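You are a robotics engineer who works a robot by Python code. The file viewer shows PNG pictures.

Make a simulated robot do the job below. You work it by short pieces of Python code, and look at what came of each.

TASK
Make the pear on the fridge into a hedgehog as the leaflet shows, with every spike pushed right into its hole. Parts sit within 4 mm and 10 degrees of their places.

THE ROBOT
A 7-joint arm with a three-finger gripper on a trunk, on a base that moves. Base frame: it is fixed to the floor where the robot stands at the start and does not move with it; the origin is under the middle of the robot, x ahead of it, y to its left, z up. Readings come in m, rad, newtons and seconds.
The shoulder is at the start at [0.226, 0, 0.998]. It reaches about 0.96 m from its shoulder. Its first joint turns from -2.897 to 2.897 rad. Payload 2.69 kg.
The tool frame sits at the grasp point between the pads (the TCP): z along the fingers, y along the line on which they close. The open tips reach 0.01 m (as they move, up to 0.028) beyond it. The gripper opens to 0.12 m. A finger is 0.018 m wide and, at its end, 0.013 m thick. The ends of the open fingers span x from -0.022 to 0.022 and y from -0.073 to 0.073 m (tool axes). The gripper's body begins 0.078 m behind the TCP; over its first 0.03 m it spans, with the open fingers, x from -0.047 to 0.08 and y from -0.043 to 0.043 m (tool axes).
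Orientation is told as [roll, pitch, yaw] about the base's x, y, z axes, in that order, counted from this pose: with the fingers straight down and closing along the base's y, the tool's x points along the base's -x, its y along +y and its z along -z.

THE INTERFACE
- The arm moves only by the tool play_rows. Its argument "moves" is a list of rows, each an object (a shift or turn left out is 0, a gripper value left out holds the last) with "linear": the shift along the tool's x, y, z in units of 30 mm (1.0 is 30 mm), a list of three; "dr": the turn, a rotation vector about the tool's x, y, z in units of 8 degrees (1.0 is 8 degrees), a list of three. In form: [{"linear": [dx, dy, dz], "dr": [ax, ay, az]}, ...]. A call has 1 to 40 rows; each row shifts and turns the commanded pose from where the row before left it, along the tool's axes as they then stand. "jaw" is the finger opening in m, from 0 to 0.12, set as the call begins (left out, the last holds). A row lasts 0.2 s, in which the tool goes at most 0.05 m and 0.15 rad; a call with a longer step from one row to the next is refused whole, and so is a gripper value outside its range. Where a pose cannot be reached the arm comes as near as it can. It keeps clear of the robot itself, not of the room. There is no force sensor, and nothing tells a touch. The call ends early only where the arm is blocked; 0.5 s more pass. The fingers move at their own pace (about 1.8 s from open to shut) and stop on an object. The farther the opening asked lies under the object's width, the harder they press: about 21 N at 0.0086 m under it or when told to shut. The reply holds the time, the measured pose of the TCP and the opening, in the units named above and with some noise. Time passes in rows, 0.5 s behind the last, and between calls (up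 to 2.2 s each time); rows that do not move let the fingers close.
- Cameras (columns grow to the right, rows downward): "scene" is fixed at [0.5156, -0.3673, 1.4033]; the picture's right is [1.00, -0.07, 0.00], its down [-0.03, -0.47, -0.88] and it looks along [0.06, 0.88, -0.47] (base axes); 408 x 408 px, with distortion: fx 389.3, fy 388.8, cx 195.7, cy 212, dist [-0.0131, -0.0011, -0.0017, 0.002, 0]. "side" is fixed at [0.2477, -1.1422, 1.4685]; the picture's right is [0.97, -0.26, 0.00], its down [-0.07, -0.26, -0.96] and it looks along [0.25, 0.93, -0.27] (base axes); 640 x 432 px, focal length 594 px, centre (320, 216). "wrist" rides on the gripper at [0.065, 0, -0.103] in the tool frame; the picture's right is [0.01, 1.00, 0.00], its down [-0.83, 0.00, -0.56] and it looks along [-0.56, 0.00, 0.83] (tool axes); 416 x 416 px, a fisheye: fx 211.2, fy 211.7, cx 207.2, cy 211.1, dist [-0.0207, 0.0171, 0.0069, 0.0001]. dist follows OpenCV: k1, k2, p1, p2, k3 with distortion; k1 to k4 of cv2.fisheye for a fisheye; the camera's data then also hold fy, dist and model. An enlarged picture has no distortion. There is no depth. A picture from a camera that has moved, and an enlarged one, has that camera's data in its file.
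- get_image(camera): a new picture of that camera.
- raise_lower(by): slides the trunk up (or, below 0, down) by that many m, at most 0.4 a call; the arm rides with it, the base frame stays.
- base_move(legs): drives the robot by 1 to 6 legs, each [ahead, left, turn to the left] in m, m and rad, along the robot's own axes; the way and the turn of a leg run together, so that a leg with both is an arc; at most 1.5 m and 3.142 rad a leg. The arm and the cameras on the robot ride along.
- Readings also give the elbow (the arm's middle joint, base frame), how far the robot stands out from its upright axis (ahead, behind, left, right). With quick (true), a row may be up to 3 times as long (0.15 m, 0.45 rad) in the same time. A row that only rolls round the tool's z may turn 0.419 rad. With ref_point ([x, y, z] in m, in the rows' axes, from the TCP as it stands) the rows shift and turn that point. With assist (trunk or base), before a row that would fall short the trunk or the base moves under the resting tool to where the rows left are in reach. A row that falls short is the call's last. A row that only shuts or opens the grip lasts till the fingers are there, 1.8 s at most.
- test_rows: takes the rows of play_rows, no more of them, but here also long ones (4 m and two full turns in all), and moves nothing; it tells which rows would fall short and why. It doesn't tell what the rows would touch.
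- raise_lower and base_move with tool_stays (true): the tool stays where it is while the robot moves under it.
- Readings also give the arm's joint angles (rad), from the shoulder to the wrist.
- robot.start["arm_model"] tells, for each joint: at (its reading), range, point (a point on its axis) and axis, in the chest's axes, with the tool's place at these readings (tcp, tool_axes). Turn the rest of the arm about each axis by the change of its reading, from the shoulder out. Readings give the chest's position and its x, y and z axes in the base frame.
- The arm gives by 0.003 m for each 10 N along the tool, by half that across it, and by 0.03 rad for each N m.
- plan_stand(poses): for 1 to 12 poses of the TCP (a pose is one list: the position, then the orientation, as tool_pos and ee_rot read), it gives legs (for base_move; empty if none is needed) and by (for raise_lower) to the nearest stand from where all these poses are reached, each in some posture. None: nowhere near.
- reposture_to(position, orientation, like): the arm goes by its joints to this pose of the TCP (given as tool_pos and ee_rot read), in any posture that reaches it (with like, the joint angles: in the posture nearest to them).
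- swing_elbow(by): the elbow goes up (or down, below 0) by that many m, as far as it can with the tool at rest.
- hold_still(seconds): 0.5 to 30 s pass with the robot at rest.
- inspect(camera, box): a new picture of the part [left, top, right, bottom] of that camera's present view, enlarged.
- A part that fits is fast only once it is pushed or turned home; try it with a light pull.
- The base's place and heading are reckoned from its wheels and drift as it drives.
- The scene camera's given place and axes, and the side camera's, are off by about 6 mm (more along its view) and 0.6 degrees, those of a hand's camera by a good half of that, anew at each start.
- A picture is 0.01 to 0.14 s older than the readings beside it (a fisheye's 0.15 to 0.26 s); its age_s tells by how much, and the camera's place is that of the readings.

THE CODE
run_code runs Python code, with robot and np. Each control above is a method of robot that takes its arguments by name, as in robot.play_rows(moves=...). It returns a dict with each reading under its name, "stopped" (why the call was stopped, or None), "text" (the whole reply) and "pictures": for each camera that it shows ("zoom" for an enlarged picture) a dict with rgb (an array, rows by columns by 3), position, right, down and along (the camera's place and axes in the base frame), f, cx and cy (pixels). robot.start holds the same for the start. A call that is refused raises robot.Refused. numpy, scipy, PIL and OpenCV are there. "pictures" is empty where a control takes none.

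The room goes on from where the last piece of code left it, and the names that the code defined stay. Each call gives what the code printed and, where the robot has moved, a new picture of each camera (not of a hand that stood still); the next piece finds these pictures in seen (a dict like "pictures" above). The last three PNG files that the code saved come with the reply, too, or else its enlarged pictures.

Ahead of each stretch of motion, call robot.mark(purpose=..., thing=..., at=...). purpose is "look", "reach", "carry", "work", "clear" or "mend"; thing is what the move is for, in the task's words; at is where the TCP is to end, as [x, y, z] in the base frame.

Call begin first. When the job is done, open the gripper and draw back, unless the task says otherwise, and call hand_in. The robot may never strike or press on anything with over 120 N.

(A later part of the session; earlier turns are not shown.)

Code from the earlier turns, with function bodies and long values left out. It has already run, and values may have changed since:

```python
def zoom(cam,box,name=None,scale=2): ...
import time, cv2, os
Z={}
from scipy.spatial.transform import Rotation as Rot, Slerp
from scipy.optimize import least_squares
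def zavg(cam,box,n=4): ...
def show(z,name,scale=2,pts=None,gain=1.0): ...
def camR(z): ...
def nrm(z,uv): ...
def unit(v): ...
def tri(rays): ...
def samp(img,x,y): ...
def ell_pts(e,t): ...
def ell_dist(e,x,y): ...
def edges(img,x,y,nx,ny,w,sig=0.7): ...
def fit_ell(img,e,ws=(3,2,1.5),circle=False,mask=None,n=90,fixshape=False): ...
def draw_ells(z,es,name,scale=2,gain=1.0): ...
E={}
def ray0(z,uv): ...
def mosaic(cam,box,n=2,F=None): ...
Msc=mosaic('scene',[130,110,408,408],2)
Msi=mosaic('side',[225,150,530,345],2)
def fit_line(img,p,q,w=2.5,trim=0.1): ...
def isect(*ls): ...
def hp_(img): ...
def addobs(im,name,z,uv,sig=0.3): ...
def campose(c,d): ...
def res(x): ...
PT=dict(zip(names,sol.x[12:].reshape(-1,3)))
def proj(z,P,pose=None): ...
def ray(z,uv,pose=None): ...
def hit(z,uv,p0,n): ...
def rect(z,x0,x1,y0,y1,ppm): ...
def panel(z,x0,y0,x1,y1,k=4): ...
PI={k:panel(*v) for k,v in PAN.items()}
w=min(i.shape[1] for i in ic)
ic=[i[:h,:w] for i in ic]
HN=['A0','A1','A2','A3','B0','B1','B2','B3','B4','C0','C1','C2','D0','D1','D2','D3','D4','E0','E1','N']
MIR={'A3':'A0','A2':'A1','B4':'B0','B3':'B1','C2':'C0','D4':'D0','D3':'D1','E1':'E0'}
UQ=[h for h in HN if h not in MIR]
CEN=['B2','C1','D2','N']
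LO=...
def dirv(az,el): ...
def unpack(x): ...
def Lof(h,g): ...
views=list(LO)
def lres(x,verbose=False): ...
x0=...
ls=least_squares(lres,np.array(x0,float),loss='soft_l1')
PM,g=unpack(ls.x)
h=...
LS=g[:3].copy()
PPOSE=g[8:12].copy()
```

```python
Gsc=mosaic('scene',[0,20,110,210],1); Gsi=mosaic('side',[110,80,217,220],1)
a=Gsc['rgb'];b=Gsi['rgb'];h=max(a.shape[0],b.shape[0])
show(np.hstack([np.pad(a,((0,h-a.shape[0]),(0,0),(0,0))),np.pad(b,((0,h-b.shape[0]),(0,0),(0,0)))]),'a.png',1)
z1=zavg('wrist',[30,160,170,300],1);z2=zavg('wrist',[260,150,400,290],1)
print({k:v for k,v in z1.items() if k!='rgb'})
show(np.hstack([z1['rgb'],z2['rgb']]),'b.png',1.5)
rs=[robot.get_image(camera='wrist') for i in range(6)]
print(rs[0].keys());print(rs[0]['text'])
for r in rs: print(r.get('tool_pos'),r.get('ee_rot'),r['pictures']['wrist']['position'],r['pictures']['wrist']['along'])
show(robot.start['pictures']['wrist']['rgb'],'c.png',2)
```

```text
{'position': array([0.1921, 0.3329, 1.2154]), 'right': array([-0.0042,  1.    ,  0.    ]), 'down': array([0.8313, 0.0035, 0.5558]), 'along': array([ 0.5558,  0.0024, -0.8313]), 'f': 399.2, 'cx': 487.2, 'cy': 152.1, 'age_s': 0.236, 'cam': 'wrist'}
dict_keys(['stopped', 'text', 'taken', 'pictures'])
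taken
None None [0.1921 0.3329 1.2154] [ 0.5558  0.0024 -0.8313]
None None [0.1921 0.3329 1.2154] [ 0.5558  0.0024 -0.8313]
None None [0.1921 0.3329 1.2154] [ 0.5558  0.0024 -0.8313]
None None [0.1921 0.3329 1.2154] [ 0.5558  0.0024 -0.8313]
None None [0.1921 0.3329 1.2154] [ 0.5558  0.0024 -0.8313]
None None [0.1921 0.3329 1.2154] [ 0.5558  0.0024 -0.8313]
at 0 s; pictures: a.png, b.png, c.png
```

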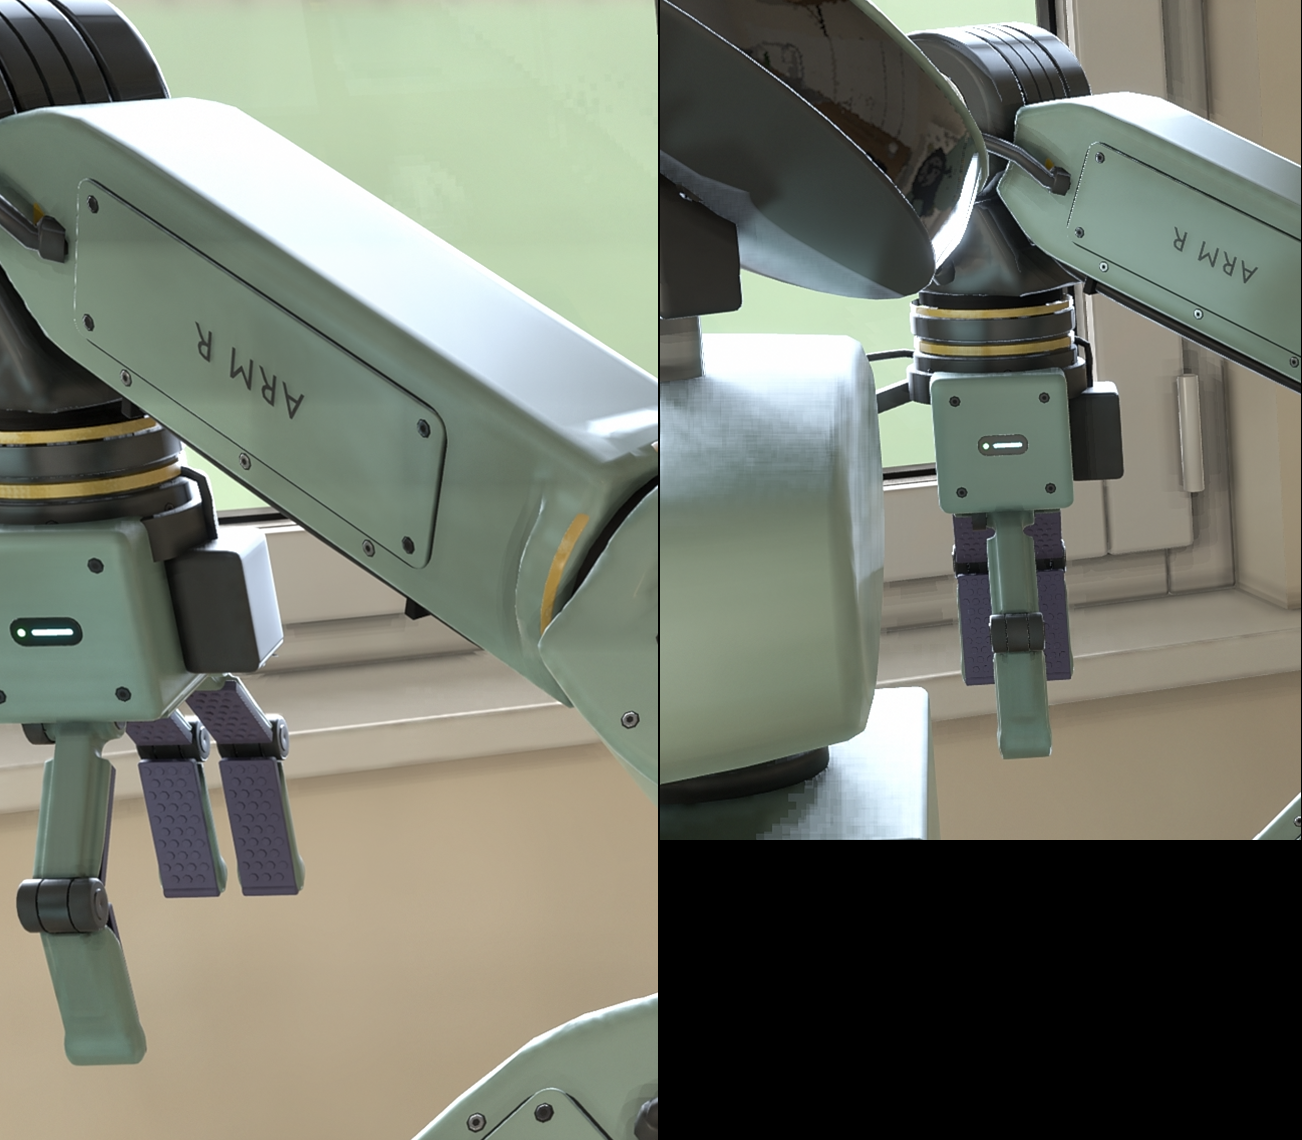

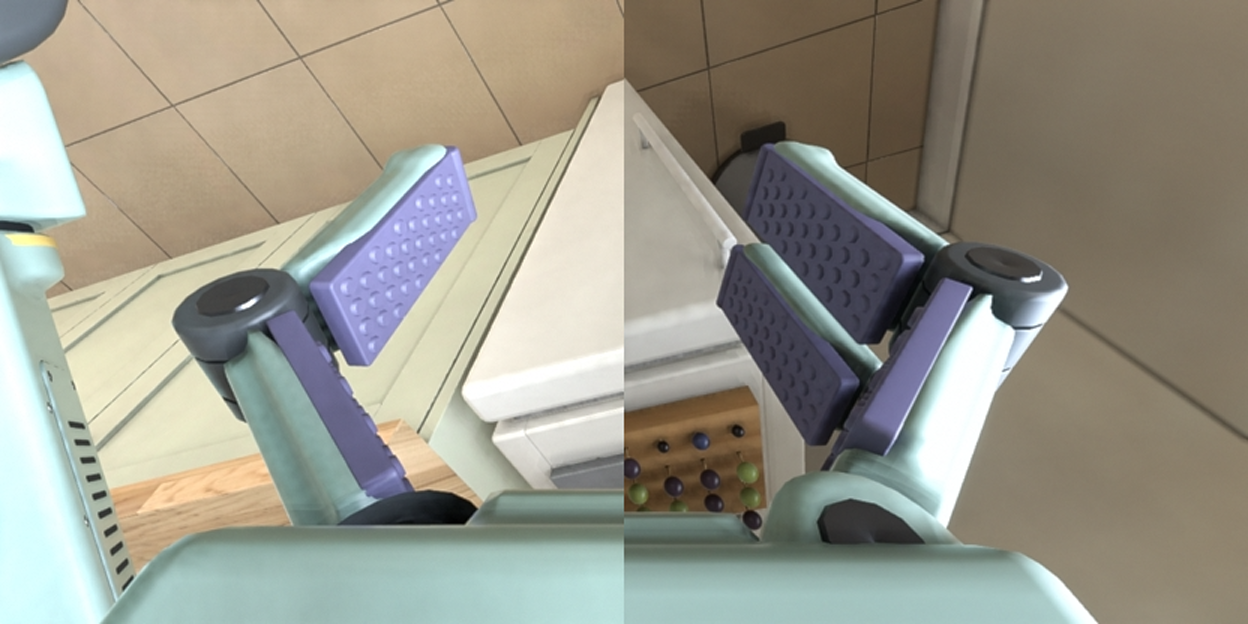

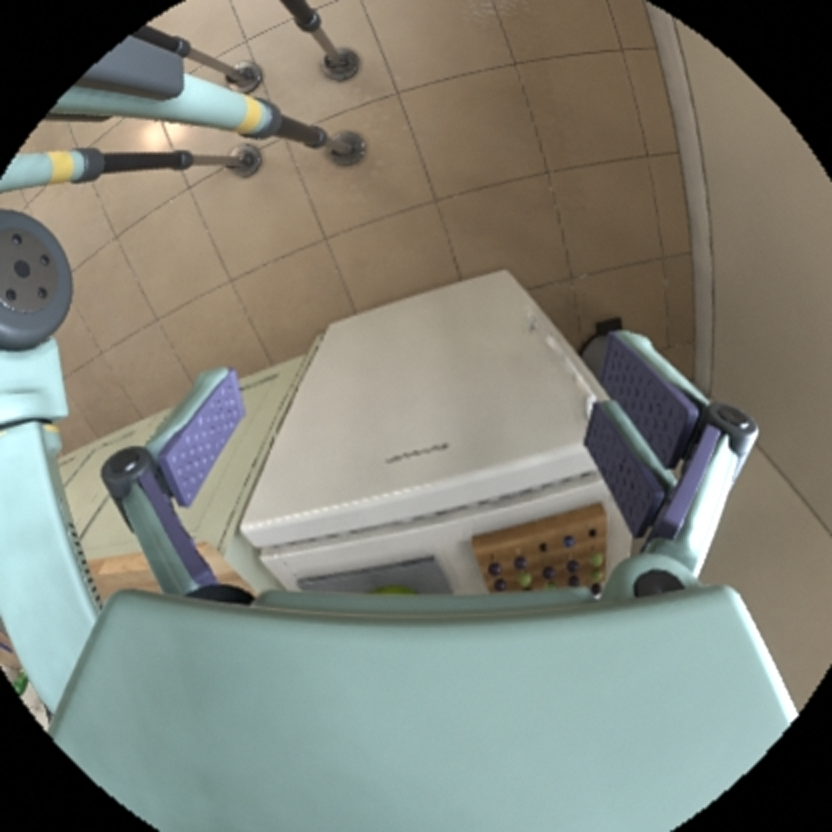

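```python
R0=np.diag([-1.,1,-1])
def eeR(rpy): return Rot.from_euler('xyz',rpy).as_matrix()@R0
def Ree(R): return Rot.from_matrix(R@R0.T).as_euler('xyz')
S0=robot.start; pT=np.array(S0['tool_pos']);RT=eeR(S0['ee_rot'])
w=S0['pictures']['wrist'];print('cam in tool',RT.T@(w['position']-pT),'\n',RT.T@camR(w))
def wr_tool(z,uv,axis,val):
    o=RT.T@(np.array(z['position'])-pT);d=RT.T@camR(z)@np.r_[nrm(z,np.array(uv,float)),1];return o+d*(val-o[axis])/d[axis]
for nm,uv in (('tip+x',(457,148)),('tip-x',(477,218)),('base+x',(322,283)),('base-x',(372,362))): print('single',nm,wr_tool(z1,np.array(uv)/1.5,1,-0.06))
for nm,uv in (('a tip+x',(763,145)),('a tip-x',(745,215)),('a base+x',(908,262)),('a base-x',(864,342)),('b tip+x',(735,246)),('b tip-x',(717,304)),('b base+x',(843,385)),('b base-x',(806,444))): print(nm,wr_tool(z2,(np.array(uv)-[624,0])/1.5,1,0.06))
print('knuckle single',wr_tool(z1,np.array((232,297))/1.5,0,0.011),'double',wr_tool(z2,(np.array((1005,262))-[624,0])/1.5,0,0.024))
for nm,a,b in (('scr1',(95,565),(1044,397)),('scr2',(123,694),(1050,488)),('led',(21,633),(986,445)),('single tip',(105,1062),(1025,757)),('b tip -x',(297,895),(1071,678)),('knuckle',(58,905),(1017,632)),('box low',(250,672),(1118,478)),('box up',(235,552),(1113,392))):
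    p,e=tri([ray(Gsc,np.array(a,float)),ray(Gsi,np.array(b,float)-[660,0])]);print(nm,RT.T@(p-pT),np.round(e,4))
AM=S0['arm_model'];Q0=np.array(AM['at']);QR=np.array(AM['range']);AP=np.array(AM['point']);AA=unit(np.array(AM['axis']))
TA=np.array(AM['tool_axes']).T;u,s,vt=np.linalg.svd(TA);TA=u@vt;TP=np.array(AM['tcp'])
def rod(a,t):
    K=np.array([[0,-a[2],a[1]],[a[2],0,-a[0]],[-a[1],a[0],0]]);return np.eye(3)+np.sin(t)*K+(1-np.cos(t))*K@K
def fk(q,full=False):
    R=np.eye(3);t=np.zeros(3);ps=[];ax=[]
    for i in range(7):
        ps.append(R@AP[i]+t);ax.append(R@AA[i])
        Ri=rod(AA[i],q[i]-Q0[i]);t=R@(AP[i]-Ri@AP[i])+t;R=R@Ri
    p=R@TP+t
    return (p,R@TA,np.array(ps),np.array(ax)) if full else (p,R@TA)
p,R,ps,ax=fk(np.zeros(7),True);print(p,R,ps,ax,sep='\n')
```

```text
cam in tool [ 0.0658  0.0016 -0.1037] 
 [[ 0.0032 -0.8308 -0.5566]
 [ 1.      0.0032  0.001 ]
 [ 0.001  -0.5566  0.8308]]
single tip+x [ 0.0056 -0.06    0.0182]
single tip-x [-0.0134 -0.06    0.0185]
single base+x [ 0.0084 -0.06   -0.0333]
single base-x [-0.0109 -0.06   -0.031 ]
a tip+x [0.0244 0.06   0.0065]
a tip-x [0.0086 0.06   0.0053]
a base+x [ 0.0253  0.06   -0.0401]
a base-x [ 0.0104  0.06   -0.0397]
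b tip+x [0.0004 0.06   0.0055]
b tip-x [-0.0166  0.06    0.0058]
b base+x [ 0.0014  0.06   -0.0398]
b base-x [-0.0148  0.06   -0.0385]
knuckle single [ 0.011  -0.068  -0.0396] double [ 0.024   0.0756 -0.0381]
scr1 [-0.0099 -0.0427 -0.132 ] [0. 0.]
scr2 [-0.0098 -0.0423 -0.0957] [0. 0.]
led [ 0.0134 -0.0439 -0.1141] [0.0002 0.0002]
single tip [ 0.0077 -0.0691  0.0059] [0.0003 0.0003]
b tip -x [-0.0145  0.0592  0.0058] [0.0001 0.0001]
knuckle [ 0.0072 -0.0764 -0.0463] [0.0002 0.0002]
box low [-0.0371 -0.0158 -0.0936] [0. 0.]
box up [-0.0376 -0.0107 -0.1275] [0.0003 0.0003]
[ 0.1    -0.     -0.9554]
[[-1.      0.0002  0.    ]
 [ 0.0002  1.     -0.0001]
 [-0.     -0.0001 -1.    ]]
[[ 0.1     0.      0.1   ]
 [ 0.1     0.      0.    ]
 [ 0.1    -0.     -0.108 ]
 [ 0.1353  0.     -0.36  ]
 [ 0.1     0.     -0.4751]
 [ 0.1     0.     -0.72  ]
 [ 0.1     0.     -0.79  ]]
[[ 0.      0.     -1.    ]
 [-0.     -1.      0.    ]
 [ 0.0001 -0.     -1.    ]
 [-0.     -1.      0.    ]
 [ 0.     -0.0001 -1.    ]
 [-0.0002 -1.      0.0001]
 [ 0.     -0.0001 -1.    ]]
at 0 s; pictures: none, as the robot has not moved
```

```python
def Rz_(a): return Rot.from_rotvec(np.multiply.outer(a,[0,0,1.])).as_matrix()
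def Ry_(a): return Rot.from_rotvec(np.multiply.outer(a,[0,1.,0])).as_matrix()
def Rx_(a): return Rot.from_rotvec(np.multiply.outer(a,[1.,0,0])).as_matrix()
EA=0.0353
def zyz(M,sgn):
    b=sgn*np.arccos(np.clip(M[...,2,2],-1,1));a=np.arctan2(sgn*M[...,1,2],sgn*M[...,0,2]);c=np.arctan2(sgn*M[...,2,1],-sgn*M[...,2,0]);return -a,-b,-c
def ik_all(p,R,sh,head=0.,sw=np.linspace(-np.pi,np.pi,72,endpoint=False)):
    H=Rz_(head);W=H.T@(p-R[:,2]*0.2354-sh);R=H.T@R;D=np.linalg.norm(W);l=np.hypot(0.36,EA)
    if D>=2*l*0.999: return np.zeros((0,7)),np.zeros((0,3)),np.zeros(0)
    q4=2*np.arccos(D/(2*l))+2*np.arctan2(EA,0.36)
    w0=np.array([EA,0,-0.36])+Ry_(-q4)@np.array([-EA,0,-0.36]);u0=unit(w0);B0=np.c_[u0,[0,1,0],np.cross(u0,[0,1,0])]
    u=W/D;v=unit(np.cross([0,0,1],u));B=np.c_[u,v,np.cross(u,v)]
    Ru=B@Rx_(sw)@B0.T;q1,q2,q3=zyz(Ru,-1)
    M=np.swapaxes(Ru@Ry_(-q4),1,2)@(R@R0.T);out=[]
    for s in(-1,1):
        q5,q6,q7=zyz(M,s);out.append(np.c_[q1,q2,q3,np.full(len(sw),q4),q5,q6,q7])
    el=(Ru@np.array([EA,0,-0.36]))@H.T+sh
    return np.vstack(out),np.vstack([el,el]),np.r_[sw,sw]
def marg(q): return np.minimum(q-QR[:,0],QR[:,1]-q).min(-1)
q,el,sw=ik_all(pT,RT,np.array([0.226,-0.0003,0.9971]));i=np.argmin(np.abs(q-Q0).sum(1));print(q[i],Q0,el[i],sw[i])
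# pear frame
def setpear(o,R):
    global PO,PR,HOLE,HDIR,BALL
    PO,PR=np.array(o),np.array(R)
    HOLE={h:PO+PR@PM[h][0]/1000 for h in HN};HDIR={h:PR@PM[h][1] for h in HN};BALL={h:HOLE[h]+HDIR[h]*Lof(h,LS)/1000 for h in HN}
setpear(PPOSE[:3]/1000,Rz_(PPOSE[3]))
def topear(P): return (np.asarray(P)-PO)@PR
for k in('cnt','bt0','bt1','bt2','hand','ltl','g00','g04','g34','disp'): print(k,topear(PT[k]))
for nm,uv in(('door r',(640,1580)),('door l',(108,735))): print(nm,topear(hit(Msc,uv,np.array([0,0,0.85]),np.array([0,0,1.]))))
for nm,uv in(('scale a',(1025,885)),('scale b',(1410,772))): print(nm,topear(hit(Msi,uv,np.array([0,0,0.931]),np.array([0,0,1.]))))
r=robot.test_rows(moves=[{'linear':[-5,0,0],'dr':[0,0,0]},{'linear':[-8,0,2],'dr':[0,0,0]}]);print(r)
```

```text
[-0.3224  2.0682 -0.8972  1.8746 -0.8373  1.9595 -0.6168] [-0.314   2.0794 -0.9058  1.8734 -0.8322  1.9488 -0.6276] [0.5074 0.1228 1.1882] -1.6580627893946132
cnt [ 0.1844 -0.2039  0.0457]
bt0 [-0.3442 -0.0967  0.0128]
bt1 [-0.1689 -0.0951  0.0113]
bt2 [-0.1689  0.0678  0.0104]
hand [-0.3577 -0.2314 -0.0498]
ltl [-0.3255  0.2622  0.251 ]
g00 [-0.1896 -0.0733  0.0338]
g04 [-0.3254 -0.074   0.0186]
g34 [-0.3251  0.0463  0.0339]
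disp [ 0.305  -0.097   0.0643]
door r [ 0.1451 -0.1936 -0.0165]
door l [-0.3565 -0.2013 -0.0165]
scale a [ 0.2566 -0.1261  0.0645]
scale b [0.257  0.0738 0.0645]
{'stopped': None, 'text': 'every row is in reach', 'every row is in reach': '', 'pictures': {}}
at 0 s; pictures: scene, wrist, side
```

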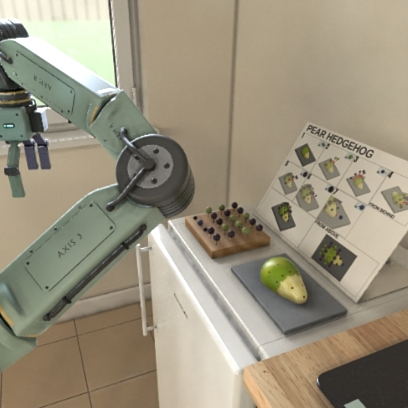

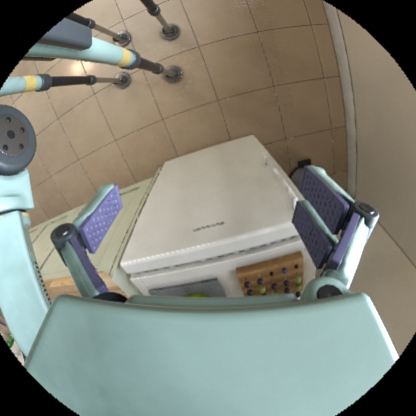

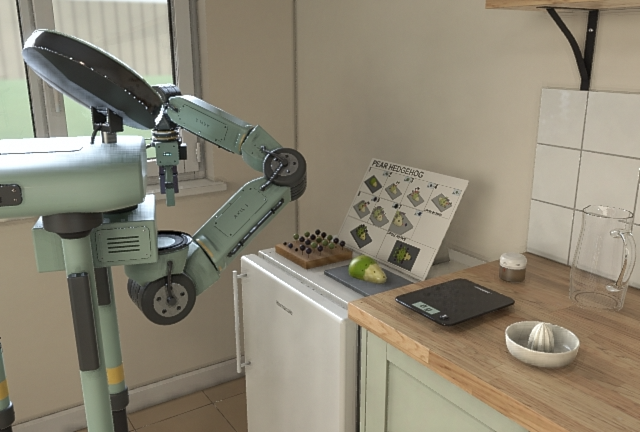

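```python
ZT=0.027   # fingertip beyond the TCP when nearly shut (to be measured)
RAD={'g':0.00875,'e':0.00525,'n':0.0073}; STK={'g':0.032,'e':0.018,'n':0.019}
def kind(h): return 'e' if h[0]=='E' or h in('02','04') else 'n' if h in('N','03') else 'g'
def boxes(w):
    h=w/2;B=[((-.009,-h-.013,ZT-.048),(.009,-h,ZT)),((.004,h,ZT-.048),(.022,h+.013,ZT)),((-.022,h,ZT-.048),(-.004,h+.013,ZT)),
       ((-.012,-h-.022,-.055),(.012,-h,ZT-.043)),((-.025,h,-.055),(.025,h+.022,ZT-.043)),((-.025,-.04,-.085),(.025,.04,-.055)),
       ((-.031,-.044,-.146),(.031,.044,-.078)),((-.048,-.022,-.135),(0,.022,-.09)),((0,-.025,-.135),(.081,.025,-.078))]
    B=np.array(B);return (B[:,0]+B[:,1])/2,(B[:,1]-B[:,0])/2
def gsdf(Pt,w):
    c,hs=boxes(w);q=np.abs(Pt[:,None,:]-c)-hs
    d=np.linalg.norm(np.maximum(q,0),axis=2)+np.minimum(q.max(2),0)
    r=np.hypot(Pt[:,0],Pt[:,1]);dz=np.maximum(np.abs(Pt[:,2]+0.19)-0.045,0)
    dw=np.minimum(np.hypot(np.maximum(r-0.042,0),dz),np.linalg.norm(Pt-[0,0,-0.2354],axis=1)-0.062)
    return d[:,:3].min(1),np.minimum(d[:,3:].min(1),dw)
def grid(xs,ys,z): return np.array([(x,y,z) for x in xs for y in ys])
ar=np.arange
lf=np.array([(x,0.113+0.5*s,-0.008+0.866*s) for x in ar(-0.327,0.1,0.02) for s in ar(0,0.301,0.015)])
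ENV=np.vstack([lf,grid(ar(-0.11,0.111,0.011),ar(-0.075,0.076,0.0125),0),grid(ar(-0.38,0.18,0.02),ar(-0.2,0.11,0.02),-0.012),grid([0.184,0.2,0.22,0.24],ar(-0.205,0.3,0.015),0.046),grid([0.257,0.28,0.3],ar(-0.13,0.08,0.02),0.065)])
BTOP=grid(ar(-0.344,-0.168,0.005),ar(-0.096,0.069,0.005),0.0113)
px=np.array([-29,-22.8,-14.7,0.3,30.9,49.9]);pr=np.array([37.8,42.3,40.4,34.4,22.7,15]);xx=np.arange(-29,50.1,2)
PEARS=np.c_[xx,xx*0,xx*0+12,np.interp(xx,px,pr)]/1000
BN=[c+r for c in '0123' for r in '01234'];COL={k:'P' for k in BN}
for k in('11','14','20','21','22','24','32'): COL[k]='G'
COL['02']=COL['04']='E';COL['03']='N'
def spike_spheres(c,d,k,L): return [np.r_[c,RAD[k]]]+[np.r_[c-d*s,0.0012] for s in np.arange(RAD[k],L,0.003)]
def hole_sph(hs): return [s for h in hs for s in spike_spheres(topear(BALL[h]),PM[h][1],kind(h),Lof(h,LS)/1000)]
def board_sph(bs): return [s for b in bs for s in spike_spheres(topear(PT['g'+b]),np.array([0,0,1.]),kind(b),0.022 if kind(b)=='g' else 0.008)]
def clear(p,R,w,S):   # pear frame
    f,b=gsdf((S[:,:3]-p)@R,w);return (f-S[:,3]).min(),(b-S[:,3]).min()
def toolR(d,phi,th,psi):
    # d: hole's outward direction. stick frame z=-d, x nearest to the transported -Y, rolled by phi; the stick leans th toward tool +x, psi toward tool +y
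    Rb=np.array([[0,-1.,0],[-1,0,0],[0,0,-1]]).T
    ax=np.cross([0,0,1.],d);s=np.linalg.norm(ax);T=Rot.from_rotvec(ax/s*np.arctan2(s,d[2])).as_matrix() if s>1e-9 else np.eye(3)
    return T@Rb@Rz_(phi)@Rot.from_rotvec([-psi,th,0]).as_matrix().T
EG={'g':0.0055,'e':0.0035,'n':0.0045}  # how far the fingertips go past the ball's centre
rad=np.radians
envS=np.c_[ENV,np.zeros(len(ENV))]
CAND={}
t=time.time()
for h in HN:
    prev=[g for g in HN if g[0]==h[0] and g!=h]+[g for g in HN[:HN.index(h)] if g[0]!=h[0]]
    S=np.vstack([PEARS]+([np.array(hole_sph(prev))] if prev else []));S2=np.vstack([envS,np.array(board_sph(BN))]);k=kind(h);c=topear(BALL[h]);out=[]
    S2=S2[np.linalg.norm(S2[:,:3]-c,axis=1)<0.36]
    for phi in range(-120,121,15):
        for th in ((-10,0,10,20,30,40) if k=='g' else (-10,0,10)):
            for psi in ((-30,-20,-10,0,10,20,30) if k=='g' else (-15,-8,0,8,15)):
                if np.hypot(th,psi)>43: continue
                R=toolR(PM[h][1],rad(phi),rad(th),rad(psi));p=c-R[:,2]*(ZT-EG[k])-PM[h][1]*0.001
                f,b=clear(p,R,2*RAD[k]+0.005,S)
                if f<0: continue
                f2,b2=clear(p,R,2*RAD[k]+0.005,S2)
                out.append((phi,th,psi,min(f,f2),min(b,b2)))
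    CAND[h]=np.array(out);o=CAND[h];ok=o[(o[:,3]>0.002)&(o[:,4]>0.012)]
    cost=np.hypot(ok[:,1],ok[:,2]*1.3)+np.abs(ok[:,0])*0.1
    print(h,len(ok),[tuple(np.round(r*[1,1,1,1000,1000]).astype(int).tolist()) for r in ok[np.argsort(cost)[:6]]])
print(time.time()-t)
```

```text
A0 363 [(0, 0, 0, 10, 42), (15, 0, 0, 5, 40), (-15, 0, 0, 11, 44), (-30, 0, 0, 11, 43), (-45, 0, 0, 8, 41), (-60, 0, 0, 3, 40)]
A1 322 [(0, 0, 0, 9, 41), (15, 0, 0, 5, 40), (-15, 0, 0, 4, 40), (75, 0, 0, 2, 39), (-75, 0, 0, 2, 39), (90, 0, 0, 3, 39)]
A2 302 [(0, 0, 0, 9, 41), (-15, 0, 0, 5, 40), (15, 0, 0, 4, 40), (75, 0, 0, 2, 39), (-75, 0, 0, 2, 39), (-90, 0, 0, 3, 39)]
A3 64 [(-15, 20, 10, 5, 12), (15, 20, -10, 9, 12), (30, 20, -10, 9, 13), (0, 30, 0, 4, 24), (15, 30, 0, 3, 29), (-15, 30, 0, 4, 23)]
B0 5 [(-30, 0, 10, 3, 14), (0, -10, 10, 3, 17), (-15, -10, 10, 3, 14), (-30, -10, 10, 4, 16), (0, -10, 20, 6, 12)]
B1 26 [(15, 20, 0, 2, 27), (30, 20, -10, 3, 28), (45, 20, -10, 2, 26), (15, 30, 0, 4, 22), (45, 10, -20, 2, 28), (30, 30, 0, 4, 24)]
B2 43 [(0, 0, -10, 2, 36), (0, -10, -10, 2, 32), (0, 10, -10, 2, 32), (15, 20, -10, 3, 28), (0, 0, -20, 3, 31), (30, 20, -10, 3, 27)]
B3 7 [(15, 20, -20, 2, 26), (30, 20, -20, 2, 24), (0, 30, 20, 2, 22), (-15, 0, -30, 2, 21), (15, 30, -20, 2, 22), (30, 30, -20, 2, 19)]
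B4 4 [(0, 30, 20, 2, 23), (-15, 30, 20, 2, 20), (30, 40, 0, 3, 21), (-15, 20, 30, 2, 13)]
C0 21 [(0, 0, -20, 4, 23), (-15, 0, -20, 3, 24), (15, 0, -20, 2, 22), (0, -10, -20, 4, 24), (0, 10, -20, 4, 17), (-30, 0, -20, 3, 23)]
C1 10 [(45, 0, -30, 3, 20), (-45, 0, -30, 3, 20), (45, 10, -30, 5, 15), (-45, -10, -30, 5, 20), (-60, 0, -30, 4, 20), (-60, -10, -30, 4, 19)]
C2 21 [(0, 10, -10, 4, 14), (0, 20, -10, 4, 15), (15, 0, -20, 3, 24), (0, 10, -20, 4, 24), (30, 0, -20, 3, 21), (15, 10, -20, 3, 26)]
D0 2 [(0, -10, -30, 3, 16), (-15, 0, -30, 2, 15)]
D1 10 [(15, 10, -20, 2, 29), (15, 20, -20, 3, 25), (0, 0, -30, 4, 35), (0, -10, -30, 2, 32), (15, 10, -30, 4, 27), (-15, 10, -30, 3, 33)]
D2 4 [(0, 0, -30, 4, 36), (-30, -10, -30, 2, 25), (30, 10, -30, 2, 25), (30, 20, -30, 2, 21)]
D3 3 [(0, 0, -30, 4, 35), (0, 10, -30, 2, 32), (15, -10, -30, 3, 33)]
D4 1 [(0, 20, -30, 2, 12)]
E0 77 [(15, 0, 0, 3, 18), (-15, 0, 0, 3, 18), (-75, 0, 0, 3, 19), (75, 0, 0, 3, 19), (90, 0, 0, 4, 21), (0, -10, 0, 2, 18)]
E1 57 [(-15, 0, 0, 3, 18), (15, 0, 0, 3, 18), (-75, 0, 0, 3, 19), (75, 0, 0, 3, 19), (-90, 0, 0, 4, 21), (0, 10, 0, 2, 18)]
N 35 [(0, 0, 8, 5, 18), (0, -10, 8, 2, 18), (0, 10, 8, 2, 18), (60, 10, 0, 6, 15), (30, 10, 8, 5, 17), (-30, -10, 8, 5, 14)]
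19.146809577941895
at 0 s; pictures: none, as the robot has not moved
```

```python
G0={'A0':(0,0,0),'A1':(0,0,0),'A2':(0,20,0),'A3':(0,30,0),'B0':(0,-10,10),'B1':(0,0,0),'B2':(0,0,-10),'B3':(0,20,-10),'B4':(15,40,0),'C0':(0,0,-20),'C1':(0,0,-20),'C2':(15,20,-20),
    'D0':(0,-10,-15),'D1':(0,0,-15),'D2':(0,0,-15),'D3':(0,20,-15),'D4':(0,35,-15),'E0':(0,0,0),'E1':(0,10,0),'N':(0,0,8)}
POSES={}
for h,g in G0.items():
    R=PR@toolR(PM[h][1],*rad(g));POSES[h]=(BALL[h]-R[:,2]*0.022,R);POSES[h+'u']=(BALL[h]+HDIR[h]*0.035-R[:,2]*0.022,R)
for b in('00','04','30','34'):
    R=PR@toolR(np.array([0,0,1.]),0,0,0);POSES[b]=(PT['g'+b]-R[:,2]*0.022,R);POSES[b+'u']=(PT['g'+b]+[0,0,0.07]-R[:,2]*0.022,R)
def best(p,R,sh,side,head=0.):
    q,el,sw=ik_all(p,R,sh,head)
    if len(q)==0: return -1,None,None
    ok=(q[:,2]*side>0)&(q[:,5]>0)&(el[:,2]>1.02)
    if not ok.any(): return -1,None,None
    m=np.where(ok,marg(q),-9);i=np.argmax(m);return m[i],q[i],el[i]
for side in(-1,1):
    print('side',side)
    for Ys in(-0.59,-0.55,-0.51,-0.47,-0.43,-0.39):
        row=[]
        for Xs in(-0.3,-0.22,-0.14,-0.06,0.02,0.094,0.18):
            sh=PO+PR@[Xs,Ys,0.165];ms={k:best(p,R,sh,side,0.3)[0] for k,(p,R) in POSES.items()};k=min(ms,key=ms.get)
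            row.append('%5.2f %-4s'%(ms[k],k))
        print(Ys,' | '.join(row))
```

```text
side -1
-0.59 -1.00 A3   | -1.00 A3   | -1.00 A3   | -1.00 A3   | -1.00 A3   | -1.00 A3   | -1.00 A3  
-0.55 -1.00 A3   | -1.00 A3   | -1.00 A3u  | -1.00 A3u  | -1.00 A3u  | -1.00 A3   | -1.00 A3  
-0.51 -1.00 A3u  | -1.00 A3u  | -1.00 D4u  | -0.12 A0u  | -0.10 A0u  | -1.00 B4u  | -1.00 A3u 
-0.47 -1.00 D3u  | -1.00 D4u  | -0.16 A0u  | -0.23 A0u  | -0.21 A0u  | -0.14 D0u  | -1.00 B4u 
-0.43 -1.00 D4   | -0.24 B0u  | -0.26 A0u  | -0.34 A0u  | -0.31 A0u  | -0.25 D0u  | -0.27 D0u 
-0.39 -0.31 B0u  | -0.35 B0u  | -0.34 A0u  | -0.44 A0u  | -0.40 A0u  | -0.36 D0u  | -0.38 D0u 
side 1
-0.59 -1.00 A3   | -1.00 A3   | -1.00 A3   | -1.00 A3   | -1.00 A3   | -1.00 A3   | -1.00 A3  
-0.55 -1.00 A3   | -1.00 A3   | -1.00 A3u  | -1.00 A3u  | -1.00 A3u  | -1.00 A3   | -1.00 A3  
-0.51 -1.00 A3u  | -1.00 A3u  | -1.00 D4u  | -0.12 A0u  | -0.10 A0u  | -1.00 B4u  | -1.00 A3u 
-0.47 -1.00 D3u  | -1.00 D4u  | -0.16 A0u  | -0.23 A0u  | -0.21 A0u  | -0.14 D0u  | -1.00 B4u 
-0.43 -1.00 D4   | -0.24 B0u  | -0.26 A0u  | -0.34 A0u  | -0.31 A0u  | -0.25 D0u  | -0.27 D0u 
-0.39 -0.31 B0u  | -0.35 B0u  | -0.34 A0u  | -0.44 A0u  | -0.40 A0u  | -0.36 D0u  | -0.38 D0u
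at 0 s; pictures: none, as the robot has not moved
```

```python
def best(p,R,sh,side,head=0.,minel=0.98):
    q,el,sw=ik_all(p,R,sh,head,np.linspace(-np.pi,np.pi,180,endpoint=False))
    if len(q)==0: return -1,None,None
    ok=(q[:,2]*side>0)&(el[:,2]>minel)
    if not ok.any(): return -1,None,None
    m=np.where(ok,marg(q),-9);i=np.argmax(m);return m[i],q[i],el[i]
sh=PO+PR@[0.02,-0.49,0.165]
for k,(p,R) in POSES.items():
    if not k.endswith('u'): continue
    m,q,el=best(p,R,sh,-1,0.3)
    print(k,'%.2f'%m,None if q is None else (q.round(2),topear(el).round(2)),topear(p-R[:,2]*0.2354).round(2))
```

```text
A0u -0.15 (array([ 1.19,  2.29, -1.43,  2.72, -2.17,  1.19, -1.19]), array([ 0.26, -0.36,  0.41])) [-0.04 -0.29  0.22]
A1u 0.32 (array([ 0.92,  1.84, -1.22,  2.08, -1.48,  1.69, -1.97]), array([ 0.28, -0.26,  0.27])) [-0.04 -0.11  0.35]
A2u 0.25 (array([ 0.72,  1.92, -1.4 ,  1.61, -1.29,  1.76, -2.24]), array([ 0.22, -0.22,  0.29])) [-0.04  0.02  0.36]
A3u 0.11 (array([ 0.2 ,  2.05, -2.27,  0.82, -0.68,  1.9 , -2.78]), array([ 0.07, -0.16,  0.31])) [-0.04  0.18  0.3 ]
B0u -0.00 (array([ 0.24,  2.17, -1.88,  2.31, -1.76,  1.99, -1.08]), array([ 0.07, -0.19,  0.36])) [-0.23 -0.24  0.16]
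B1u 0.12 (array([ 0.56,  2.04, -1.48,  2.16, -1.65,  1.89, -1.63]), array([ 0.17, -0.2 ,  0.33])) [-0.19 -0.17  0.28]
B2u 0.14 (array([ 0.52,  2.02, -1.53,  1.62, -1.27,  1.86, -2.07]), array([ 0.16, -0.19,  0.32])) [-0.15 -0.    0.34]
B3u 0.12 (array([ 0.33,  2.05, -1.78,  1.27, -1.16,  1.88, -2.35]), array([ 0.1 , -0.17,  0.32])) [-0.15  0.09  0.32]
B4u 0.06 (array([-0.14,  2.04, -2.47,  0.9 , -1.05,  1.94, -2.55]), array([-0.04, -0.16,  0.3 ])) [-0.24  0.13  0.23]
C0u 0.07 (array([ 0.27,  2.07, -1.77,  2.07, -1.71,  1.94, -1.58]), array([ 0.08, -0.17,  0.33])) [-0.26 -0.17  0.2 ]
C1u 0.08 (array([ 0.19,  2.08, -1.87,  1.51, -1.28,  1.93, -2.01]), array([ 0.05, -0.17,  0.33])) [-0.26  0.    0.27]
C2u 0.07 (array([-0.11,  2.09, -2.31,  1.17, -1.15,  1.92, -2.14]), array([-0.03, -0.17,  0.32])) [-0.29  0.07  0.22]
D0u -0.01 (array([ 1.76,  2.16, -1.66,  2.58, -2.51,  0.06, -1.44]), array([ 0.32, -0.52,  0.36])) [ 0.15 -0.25  0.19]
D1u 0.29 (array([ 1.54,  1.85, -1.35,  2.28, -1.17,  0.82, -2.49]), array([ 0.36, -0.45,  0.27])) [ 0.14 -0.16  0.28]
D2u 0.47 (array([ 1.07,  1.7 , -1.27,  1.69, -1.01,  1.54, -2.45]), array([ 0.32, -0.3 ,  0.22])) [ 0.14 -0.    0.33]
D3u 0.38 (array([ 0.89,  1.78, -1.44,  1.37, -0.88,  1.62, -2.49]), array([ 0.28, -0.25,  0.24])) [0.14 0.08 0.31]
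D4u 0.26 (array([ 0.6 ,  1.9 , -1.96,  0.92, -0.47,  1.75, -2.68]), array([ 0.19, -0.19,  0.27])) [0.15 0.17 0.26]
E0u 0.26 (array([ 1.56,  1.9 , -1.4 ,  2.3 , -1.34,  0.8 , -2.35]), array([ 0.36, -0.46,  0.29])) [ 0.14 -0.17  0.26]
E1u 0.23 (array([ 0.74,  1.93, -1.8 ,  1.15, -0.66,  1.77, -2.74]), array([ 0.23, -0.22,  0.29])) [0.15 0.13 0.28]
Nu 0.53 (array([ 1.25,  1.54, -1.4 ,  1.56,  2.34, -1.48,  0.31]), array([ 0.35, -0.35,  0.16])) [0.29 0.   0.22]
00u 0.27 (array([ 0.47,  1.89, -1.31,  1.79, -1.19,  1.74, -1.77]), array([ 0.15, -0.18,  0.29])) [-0.19 -0.07  0.36]
04u 0.27 (array([ 0.08,  1.87, -1.42,  1.52, -1.27,  1.73, -1.68]), array([ 0.02, -0.15,  0.28])) [-0.33 -0.07  0.35]
30u 0.25 (array([ 0.31,  1.91, -1.47,  1.34, -1.26,  1.74, -2.1 ]), array([ 0.1 , -0.16,  0.29])) [-0.19  0.05  0.36]
34u 0.25 (array([-0.08,  1.92, -1.58,  0.99, -1.28,  1.75, -2.07]), array([-0.03, -0.15,  0.29])) [-0.33  0.05  0.36]
at 0 s; pictures: none, as the robot has not moved
```

```python
EG={'g':0.0045,'e':0.003,'n':0.004}
ORDER=['A3','A2','A1','A0','B4','B3','B2','B1','B0','C2','C1','C0','D4','D3','D2','D1','D0','E1','E0','N']
def cands(h,order=ORDER,phis=range(-45,46,15)):
    prev=order[:order.index(h)]
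    S=np.vstack([PEARS]+([np.array(hole_sph(prev))] if prev else []));S2=np.vstack([envS,np.array(board_sph(BN))]);k=kind(h);c=topear(BALL[h]);out=[]
    S2=S2[np.linalg.norm(S2[:,:3]-c,axis=1)<0.36]
    for phi in phis:
        for th in ((-30,-20,-10,0,10,20,30,40) if k=='g' else (-10,0,10)):
            for psi in ((-30,-20,-10,0,10,20,30) if k=='g' else (-15,-8,0,8,15)):
                if np.hypot(th,psi)>46: continue
                R=toolR(PM[h][1],rad(phi),rad(th),rad(psi));p=c-R[:,2]*(ZT-EG[k])-PM[h][1]*0.001+R[:,1]*(-0.0005)
                f,b=clear(p,R,2*RAD[k]+0.003,S)
                if f<0: continue
                f2,b2=clear(p,R,2*RAD[k]+0.003,S2)
                if min(b,b2)>0.012: out.append((phi,th,psi,min(f,f2),min(b,b2)))
    return np.array(out)
CAND={h:cands(h) for h in HN}
def gcost(o): return (np.abs(o[:,0])*0.004+(np.maximum(o[:,1],0)/40)**2*0.6+(np.maximum(-o[:,1]-5,0)/15)**2*0.6+(o[:,2]/25)**2*0.6+(np.maximum(0.004-o[:,3],0)/0.002)**2*0.5+(np.maximum(0.022-o[:,4],0)/0.01)**2*0.4)
SW=np.linspace(-np.pi,np.pi,90,endpoint=False)
def bm(p,R,sh,side,head):
    q,el,sw=ik_all(p,R,sh,head,SW)
    if len(q)==0: return -1
    ok=(q[:,2]*side>0)&(el[:,2]>1.0)&(q[:,5]>0)
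    return min(marg(q[ok]).max(),(q[0,3]-0.35)*0.5) if ok.any() else -1
def plan_for(sh,side,head,top=25):
    out={}
    for h in HN:
        o=CAND[h];c=gcost(o);bst=(1e9,)
        for i in np.argsort(c)[:top]:
            if c[i]>bst[0]: break
            R=PR@toolR(PM[h][1],*rad(o[i,:3]));p=BALL[h]-R[:,2]*0.022
            m=min(bm(p,R,sh,side,head),bm(p+HDIR[h]*0.03,R,sh,side,head))
            tot=c[i]+(max(0.16-m,0)/0.1)**2
            if tot<bst[0]: bst=(tot,m,o[i])
        out[h]=bst
    return out
t=time.time()
for side,XS in((1,(-0.26,-0.2,-0.14,-0.08,-0.02)),(-1,(-0.04,0.02,0.08))):
    for Ys in(-0.55,-0.525,-0.5,-0.475):
        row=[]
        for Xs in XS:
            o=plan_for(PO+PR@[Xs,Ys,0.165],side,0.324);k=min(o,key=lambda h:o[h][1]);row.append('%6.1f %5.2f %-2s'%(sum(v[0] for v in o.values()),o[k][1],k))
        print(side,Ys,' | '.join(row))
print(time.time()-t)
```

```text
1 -0.55  544.7 -1.00 A3 |  410.4 -1.00 A3 |  410.3 -1.00 A3 |  146.1 -1.00 D4 |   13.6 -0.00 D4
1 -0.525  411.3 -1.00 A3 |  278.4 -1.00 D4 |  144.6 -1.00 D4 |   10.3  0.06 D4 |    9.7  0.07 A0
1 -0.5  277.4 -1.00 D4 |  144.9 -1.00 D4 |   10.3  0.08 A0 |   11.5  0.01 A0 |   11.8  0.00 A0
1 -0.475  148.0 -1.00 D4 |   10.7  0.08 B0 |   11.5  0.02 A0 |   14.5 -0.05 A0 |   15.3 -0.07 A0
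-1 -0.55   16.9 -0.02 A3 |  144.8 -1.00 B4 |  143.4 -1.00 B4
-1 -0.525   11.5  0.06 A0 |   11.5  0.02 B4 |  144.1 -1.00 B4
-1 -0.5   12.9 -0.01 A0 |   12.4  0.04 A0 |   11.4  0.07 B4
-1 -0.475   16.7 -0.08 A0 |   15.7 -0.03 A0 |   13.9  0.06 B4
9.08013367652893
at 0 s; pictures: none, as the robot has not moved
```

```python
for Xs,Ys in((-0.14,-0.5),(-0.12,-0.505),(-0.1,-0.51),(-0.17,-0.485)):
    o=plan_for(PO+PR@[Xs,Ys,0.165],1,0.324,60);print(Xs,Ys,round(sum(v[0] for v in o.values()),1),{h:round(v[1],2) for h,v in o.items() if v[1]<0.15})
sh=PO+PR@[-0.12,-0.505,0.165];o=plan_for(sh,1,0.324,60);print('shoulder',sh)
for h in ORDER:
    g=o[h][2];R=PR@toolR(PM[h][1],*rad(g[:3]));p=BALL[h]-R[:,2]*0.022+HDIR[h]*0.03;m,q,el=best(p,R,sh,1,0.324)
    print(h,(g*[1,1,1,1000,1000]).round(1),'%.2f'%m,q.round(2),topear(el).round(2))
# the wall on the left: floor line and corner
sc=dict(S0['pictures']['scene'],cam='scene');si=dict(S0['pictures']['side'],cam='side')
p,e=tri([ray(sc,(229,190)),ray(si,(296,230))]);print('corner',topear(p),e)
for uv in((10,333),(130,304)): print('skirting',topear(hit(sc,uv,np.zeros(3),np.array([0,0,1.]))))
for uv in((135,414),(240,394)): print('skirting',topear(hit(si,uv,np.zeros(3),np.array([0,0,1.]))))
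ps=[]
for h in('A3','A0','B4','B0','C2','C0','D4','D0','E1','N'):
    g=o[h][2];R=PR@toolR(PM[h][1],*rad(g[:3]));p=BALL[h]-R[:,2]*0.022+HDIR[h]*0.03;ps.append(list(p)+list(Ree(R)))
for b in('34u','00u'): ps.append(list(POSES[b][0])+list(Ree(POSES[b][1])))
print(robot.plan_stand(poses=[[float(v) for v in p] for p in ps])['text'])
```

```text
-0.14 -0.5 10.0 {'A3': np.float64(0.15), 'B0': np.float64(0.12), 'D2': np.float64(0.15), 'D3': np.float64(0.14), 'D4': np.float64(0.09), 'E1': np.float64(0.1), 'N': np.float64(0.09)}
-0.12 -0.505 9.8 {'A0': np.float64(0.15), 'A3': np.float64(0.14), 'D0': np.float64(0.14), 'D3': np.float64(0.11), 'D4': np.float64(0.09), 'E1': np.float64(0.11), 'N': np.float64(0.1)}
-0.1 -0.51 9.8 {'A0': np.float64(0.13), 'A3': np.float64(0.13), 'B0': np.float64(0.1), 'D0': np.float64(0.09), 'D1': np.float64(0.14), 'D3': np.float64(0.12), 'D4': np.float64(0.1), 'E1': np.float64(0.06), 'N': np.float64(0.09)}
-0.17 -0.485 10.2 {'B0': np.float64(0.13), 'D0': np.float64(0.13), 'D3': np.float64(0.11), 'D4': np.float64(0.1), 'E1': np.float64(0.11), 'N': np.float64(0.09)}
shoulder [0.2391 0.23   1.0315]
A3 [ 0.  30.   0.   4.8 47.3] 0.14 [-0.15  2.02  2.33  0.7   0.49  1.86  2.75] [-0.14 -0.17  0.3 ]
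A2 [ 0.   0.   0.   8.1 41.8] 0.17 [-0.47  1.97  1.68  1.15  0.89  1.83  2.42] [-0.24 -0.19  0.3 ]
A1 [ 0.   0.   0.   8.7 42.3] 0.38 [-0.85  1.78  1.22  2.02  1.49  1.6   1.93] [-0.36 -0.25  0.25]
A0 [  0.  -10.  -20.   10.1  36.8] 0.15 [-0.7   1.88  1.41  2.42  1.93  1.84  1.31] [-0.31 -0.22  0.28]
B4 [-30.   30.   10.    3.4  23.4] 0.21 [-0.38  1.95  2.26  0.76  0.25  1.79  2.31] [-0.22 -0.18  0.28]
B3 [-30.    0.    0.    6.2  36.7] 0.18 [-0.49  1.98  2.09  0.89  0.3   1.82  2.31] [-0.25 -0.19  0.29]
B2 [-15.    0.    0.    3.9  38.2] 0.48 [-0.97  1.67  1.26  1.68  1.09  1.53  2.08] [-0.39 -0.27  0.21]
B1 [-15.    0.    0.    3.2  39. ] 0.29 [-1.24  1.4   1.14  2.28  1.59  1.3   1.86] [-0.45 -0.36  0.12]
B0 [  0.  -20.   10.    3.4  24.4] 0.16 [-1.55  1.44  1.43  2.41  1.47  0.78  2.53] [-0.48 -0.46  0.12]
C2 [  0.   10.  -10.    4.5  14.8] 0.31 [-0.82  1.6   1.55  1.1  -2.56 -1.7  -0.4 ] [-0.36 -0.23  0.18]
C1 [-45.   10.    0.    6.5  28. ] 0.72 [-1.21  1.44  1.3   1.78  1.    1.29  1.75] [-0.44 -0.35  0.13]
C0 [  0.    0.  -20.    4.2  24.3] 0.29 [-1.5   1.42  1.39  2.28  1.46  0.91  2.3 ] [-0.47 -0.44  0.12]
D4 [ 0.  40.   0.   2.  21.2] 0.09 [0.1  2.   2.45 0.64 0.7  1.91 2.76] [-0.06 -0.17  0.29]
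D3 [-15.   20.    0.    3.9  30. ] 0.11 [-0.17  2.04  1.9   1.09  1.09  1.89  2.13] [-0.14 -0.18  0.32]
D2 [-30.   20.    0.    2.8  32.3] 0.16 [-0.43  2.    1.52  1.75  1.54  1.85  1.37] [-0.22 -0.19  0.32]
D1 [ 30.   20.  -10.    2.7  25.2] 0.16 [-0.63  1.84  1.44  2.41  2.17  1.83  2.02] [-0.29 -0.2   0.27]
D0 [  0.  -10.    0.    0.8  29.2] 0.14 [-0.53  1.94  1.57  2.43  2.06  1.86  1.25] [-0.26 -0.2   0.3 ]
E1 [-15.   10.    8.    1.9  15.7] 0.11 [0.04 2.05 2.26 0.86 0.76 1.9  2.23] [-0.08 -0.18  0.31]
E0 [ 0.   0.   0.   3.3 19. ] 0.18 [-0.4   1.98  1.56  2.04  1.75  1.8   1.55] [-0.22 -0.19  0.31]
N [-15.   10.   15.    4.4  18. ] 0.10 [0.1  2.06 2.04 1.41 1.42 1.9  1.71] [-0.06 -0.18  0.32]
corner [-0.6261  0.1665 -0.0628] [np.float64(0.019074563615254468), np.float64(0.01907456361525432)]
skirting [-1.0798 -0.7276 -0.8665]
skirting [-1.0584 -0.1423 -0.8665]
skirting [-1.04   -0.4017 -0.8665]
skirting [-0.9316  0.0277 -0.8665]
legs: [[0.15, 0.3, 0.0], [0.0, 0.0, -0.262]]
by: -0.1
at 0 s; pictures: scene, wrist, side
```

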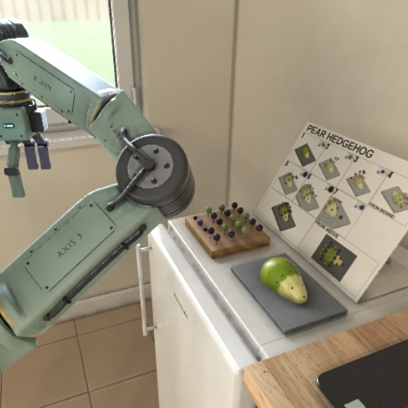

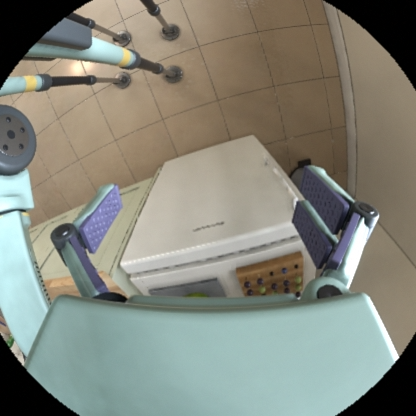

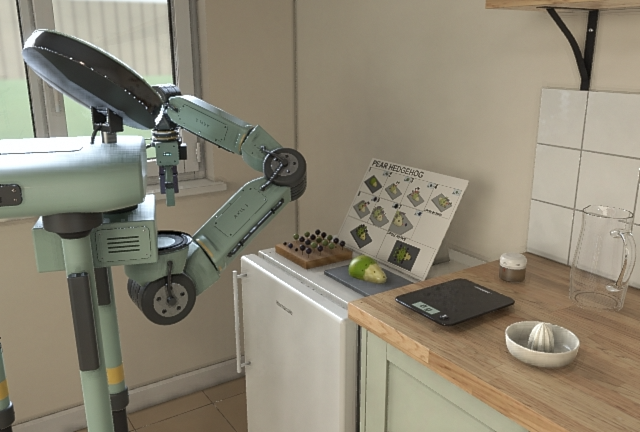

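```python
head=0.4;sh=np.array([0.239,0.230,1.0315]);H=Rz_(head)
def fkw(q,sh=sh,head=head):
    p,R,ps,ax=fk(q,True);H=Rz_(head);f=lambda v:(v-[0.1,0,0])@H.T+sh
    return f(p),H@R,f(ps)
for tgt,th in(([-0.19,0.0,0.16],30),([-0.19,-0.05,0.2],45),([-0.25,-0.1,0.2],60),([-0.25,0.0,0.25],60)):
    R=PR@toolR(np.array([0,0,1.]),0,rad(th),0);p=PO+PR@tgt;m,q,el=best(p,R,sh,1,head)
    p0=fkw(Q0)[0];dev=[]
    for s in np.linspace(0,1,11):
        pp,RR,ps=fkw(Q0+(q-Q0)*s);u=unit(p-p0);dev.append(np.linalg.norm(np.cross(pp-p0,u)))
    print(tgt,th,q.round(2),np.round(dev,2))
# elbow-right alternative
for Xs,Ys in((0.08,-0.5),(0.05,-0.51),(0.02,-0.515),(-0.02,-0.525),(0.12,-0.48)):
    o2=plan_for(PO+PR@[Xs,Ys,0.165],-1,0.324,80);print(Xs,Ys,round(sum(v[0] for v in o2.values()),1),{h:round(float(v[1]),2) for h,v in o2.items() if v[1]<0.15})
```

```text
[-0.19, 0.0, 0.16] 30 [-1.13  1.73  1.12  2.03  1.62  1.56  2.29] [0.   0.11 0.22 0.31 0.37 0.4  0.38 0.32 0.23 0.12 0.  ]
[-0.19, -0.05, 0.2] 45 [-1.15  1.49  0.86  2.3   1.83  1.72  2.23] [0.   0.11 0.2  0.28 0.32 0.33 0.3  0.24 0.17 0.08 0.  ]
[-0.25, -0.1, 0.2] 60 [-1.56  1.38  0.88  2.53  1.89  1.4   2.35] [0.   0.12 0.23 0.31 0.35 0.35 0.3  0.23 0.15 0.07 0.  ]
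[-0.25, 0.0, 0.25] 60 [-1.19  1.38  0.8   2.21  2.04  1.55  2.46] [0.   0.1  0.21 0.3  0.35 0.36 0.33 0.27 0.18 0.09 0.  ]
0.08 -0.5 11.4 {'A0': 0.12, 'B0': 0.13, 'B1': 0.12, 'B4': 0.15, 'C0': 0.11, 'C1': 0.13, 'C2': 0.12, 'D0': 0.13}
0.05 -0.51 11.0 {'A0': 0.14, 'A3': 0.14, 'B0': 0.13, 'B1': 0.15, 'B2': 0.14, 'C0': 0.11, 'C2': 0.1, 'D0': 0.14, 'D4': 0.15}
0.02 -0.515 11.0 {'A3': 0.12, 'B0': 0.12, 'B1': 0.14, 'B4': 0.09, 'C0': 0.1, 'C2': 0.12, 'D0': 0.11}
-0.02 -0.525 10.8 {'B0': 0.1, 'B3': 0.15, 'B4': 0.11, 'C0': 0.11, 'C2': 0.12, 'D4': 0.14}
0.12 -0.48 12.8 {'A0': 0.15, 'A3': 0.15, 'B2': 0.15, 'B3': 0.14, 'C0': 0.08, 'C1': 0.13, 'C2': 0.1, 'D0': 0.09}
at 0 s; pictures: none, as the robot has not moved
```

```python
def rows_from(p0,R0_,poses):
    rows=[];p,R=p0,R0_
    for pn,Rn in poses:
        rows.append({'linear':[float(v) for v in R.T@(pn-p)/0.03],'dr':[float(v) for v in Rot.from_matrix(R.T@Rn).as_rotvec()/rad(8)]});p,R=pn,Rn
    return rows
def grip_pose(c,R,k): return c-R[:,2]*(ZT-EG[k])
STAND=(0.03,-0.513)
shw=PO+PR@[*STAND,0.165];shift=shw-np.array([0.226,0,0.998]);print(shw,shift)
o=plan_for(shw,-1,0.0,80)
for h in ORDER:
    g=o[h][2];R=PR@toolR(PM[h][1],*rad(g[:3]));k=kind(h);p=grip_pose(BALL[h],R,k)
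    Rp=PR@toolR(np.array([0,0,1.]),0,*rad(g[1:3]));pp=grip_pose(PT['g21'],Rp,k)
    way=[(pp+[0,0,0.1],Rp),(pp,Rp),(pp+[0,0,0.06],Rp),(p+HDIR[h]*0.03+[0,0,0.04],R),(p+HDIR[h]*0.03,R),(p-HDIR[h]*0.002,R)]
    r=robot.test_rows(moves=rows_from(pT,RT,[(a-shift,b) for a,b in way]))
    m,q,el=best(p+HDIR[h]*0.03,R,shw,-1,0)
    print(h,(g*[1,1,1,1000,1000]).round(1),'%.2f'%m,q.round(2),r['text'][:300])
```

```text
[0.2792 0.0853 1.0315] [0.0532 0.0853 0.0335]
A3 [  0.   30.  -10.    6.7  47.4] 0.12 [-0.14  2.02 -2.41  0.66 -0.46  1.88 -2.81] every row is in reach
A2 [ 0.  10.   0.   9.5 47.3] 0.18 [ 0.26  1.96 -1.56  1.33 -1.15  1.83 -2.37] every row is in reach
A1 [ 0.   0.   0.   8.7 42.3] 0.32 [ 0.56  1.84 -1.26  2.   -1.51  1.68 -1.99] every row is in reach
A0 [  0.  -10.   20.    5.2  35.9] 0.16 [ 0.41  2.   -1.5   2.4  -1.91  1.84 -1.32] every row is in reach
B4 [  0.   40.  -10.    1.2  31.9] 0.12 [-0.37  2.02 -2.44  0.73 -0.83  1.89 -2.77] every row is in reach
B3 [-15.   30.    0.    4.3  31.6] 0.15 [ 0.05  2.01 -1.7   1.35 -1.33  1.84 -2.58] every row is in reach
B2 [-30.   10.    0.    5.1  41. ] 0.15 [ 0.17  2.01 -1.54  1.66 -1.44  1.86 -2.58] every row is in reach
B1 [-15.   10.    0.    3.3  41.1] 0.15 [ 0.28  1.99 -1.49  2.23 -1.87  1.86 -1.89] every row is in reach
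B0 [  0.  -10.  -10.    1.3  32.7] 0.13 [ 0.28  2.   -1.6   2.43 -2.02  1.83 -1.37] every row is in reach
C2 [-30.   40.    0.    3.2  24.3] 0.12 [-0.23  2.03 -1.99  1.3  -1.4   1.88 -2.86] every row is in reach
C1 [-45.   30.  -10.    4.9  22.2] 0.16 [ 0.05  1.98 -1.63  1.7  -1.54  1.85 -2.79] every row is in reach
C0 [  0.    0.  -20.    4.2  24.3] 0.09 [-0.05  2.05 -1.8   1.99 -1.74  1.91 -1.64] every row is in reach
D4 [-15.   40.  -20.    4.2  36.8] 0.28 [ 0.37  1.71 -1.66  0.88  2.56 -1.73  0.37] every row is in reach
D3 [-15.   20.    0.    3.9  30. ] 0.31 [ 0.45  1.86 -1.53  1.25  2.21 -1.69  0.35] every row is in reach
D2 [-30.   20.    0.    2.8  32.3] 0.57 [ 0.81  1.6  -1.18  1.92  1.78 -1.42  0.34] every row is in reach
D1 [-30.   30.  -10.    4.6  36.7] 0.15 [ 1.33  2.   -1.62  2.42 -1.62  0.12 -2.75] every row is in reach
D0 [-15.    0.  -30.    3.5  14.7] 0.17 [ 1.35  1.98 -1.78  2.39  0.23  0.19  1.66] would fall short: row 4, 5, 6 (row 4: joint 7 at its end (1 is at the shoulder); short by 0.007 m and 0.035 rad; another posture of the arm reaches the last pose; with assist the robot looks for a place from which the rows are in reach)
E1 [ 0.  10.   0.   3.5 19.3] 0.22 [ 0.36  1.93 -1.85  1.03 -0.64  1.78 -2.78] every row is in reach
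E0 [ 0.   0.   0.   3.3 19. ] 0.32 [ 1.16  1.84 -1.4   2.25 -1.42  0.87 -2.3 ] every row is in reach
N [ 0.   0.   8.   6.2 17.1] 0.54 [ 0.88  1.54 -1.41  1.49  2.33 -1.47  0.31] every row is in reach
at 0 s; pictures: scene, wrist, side
```

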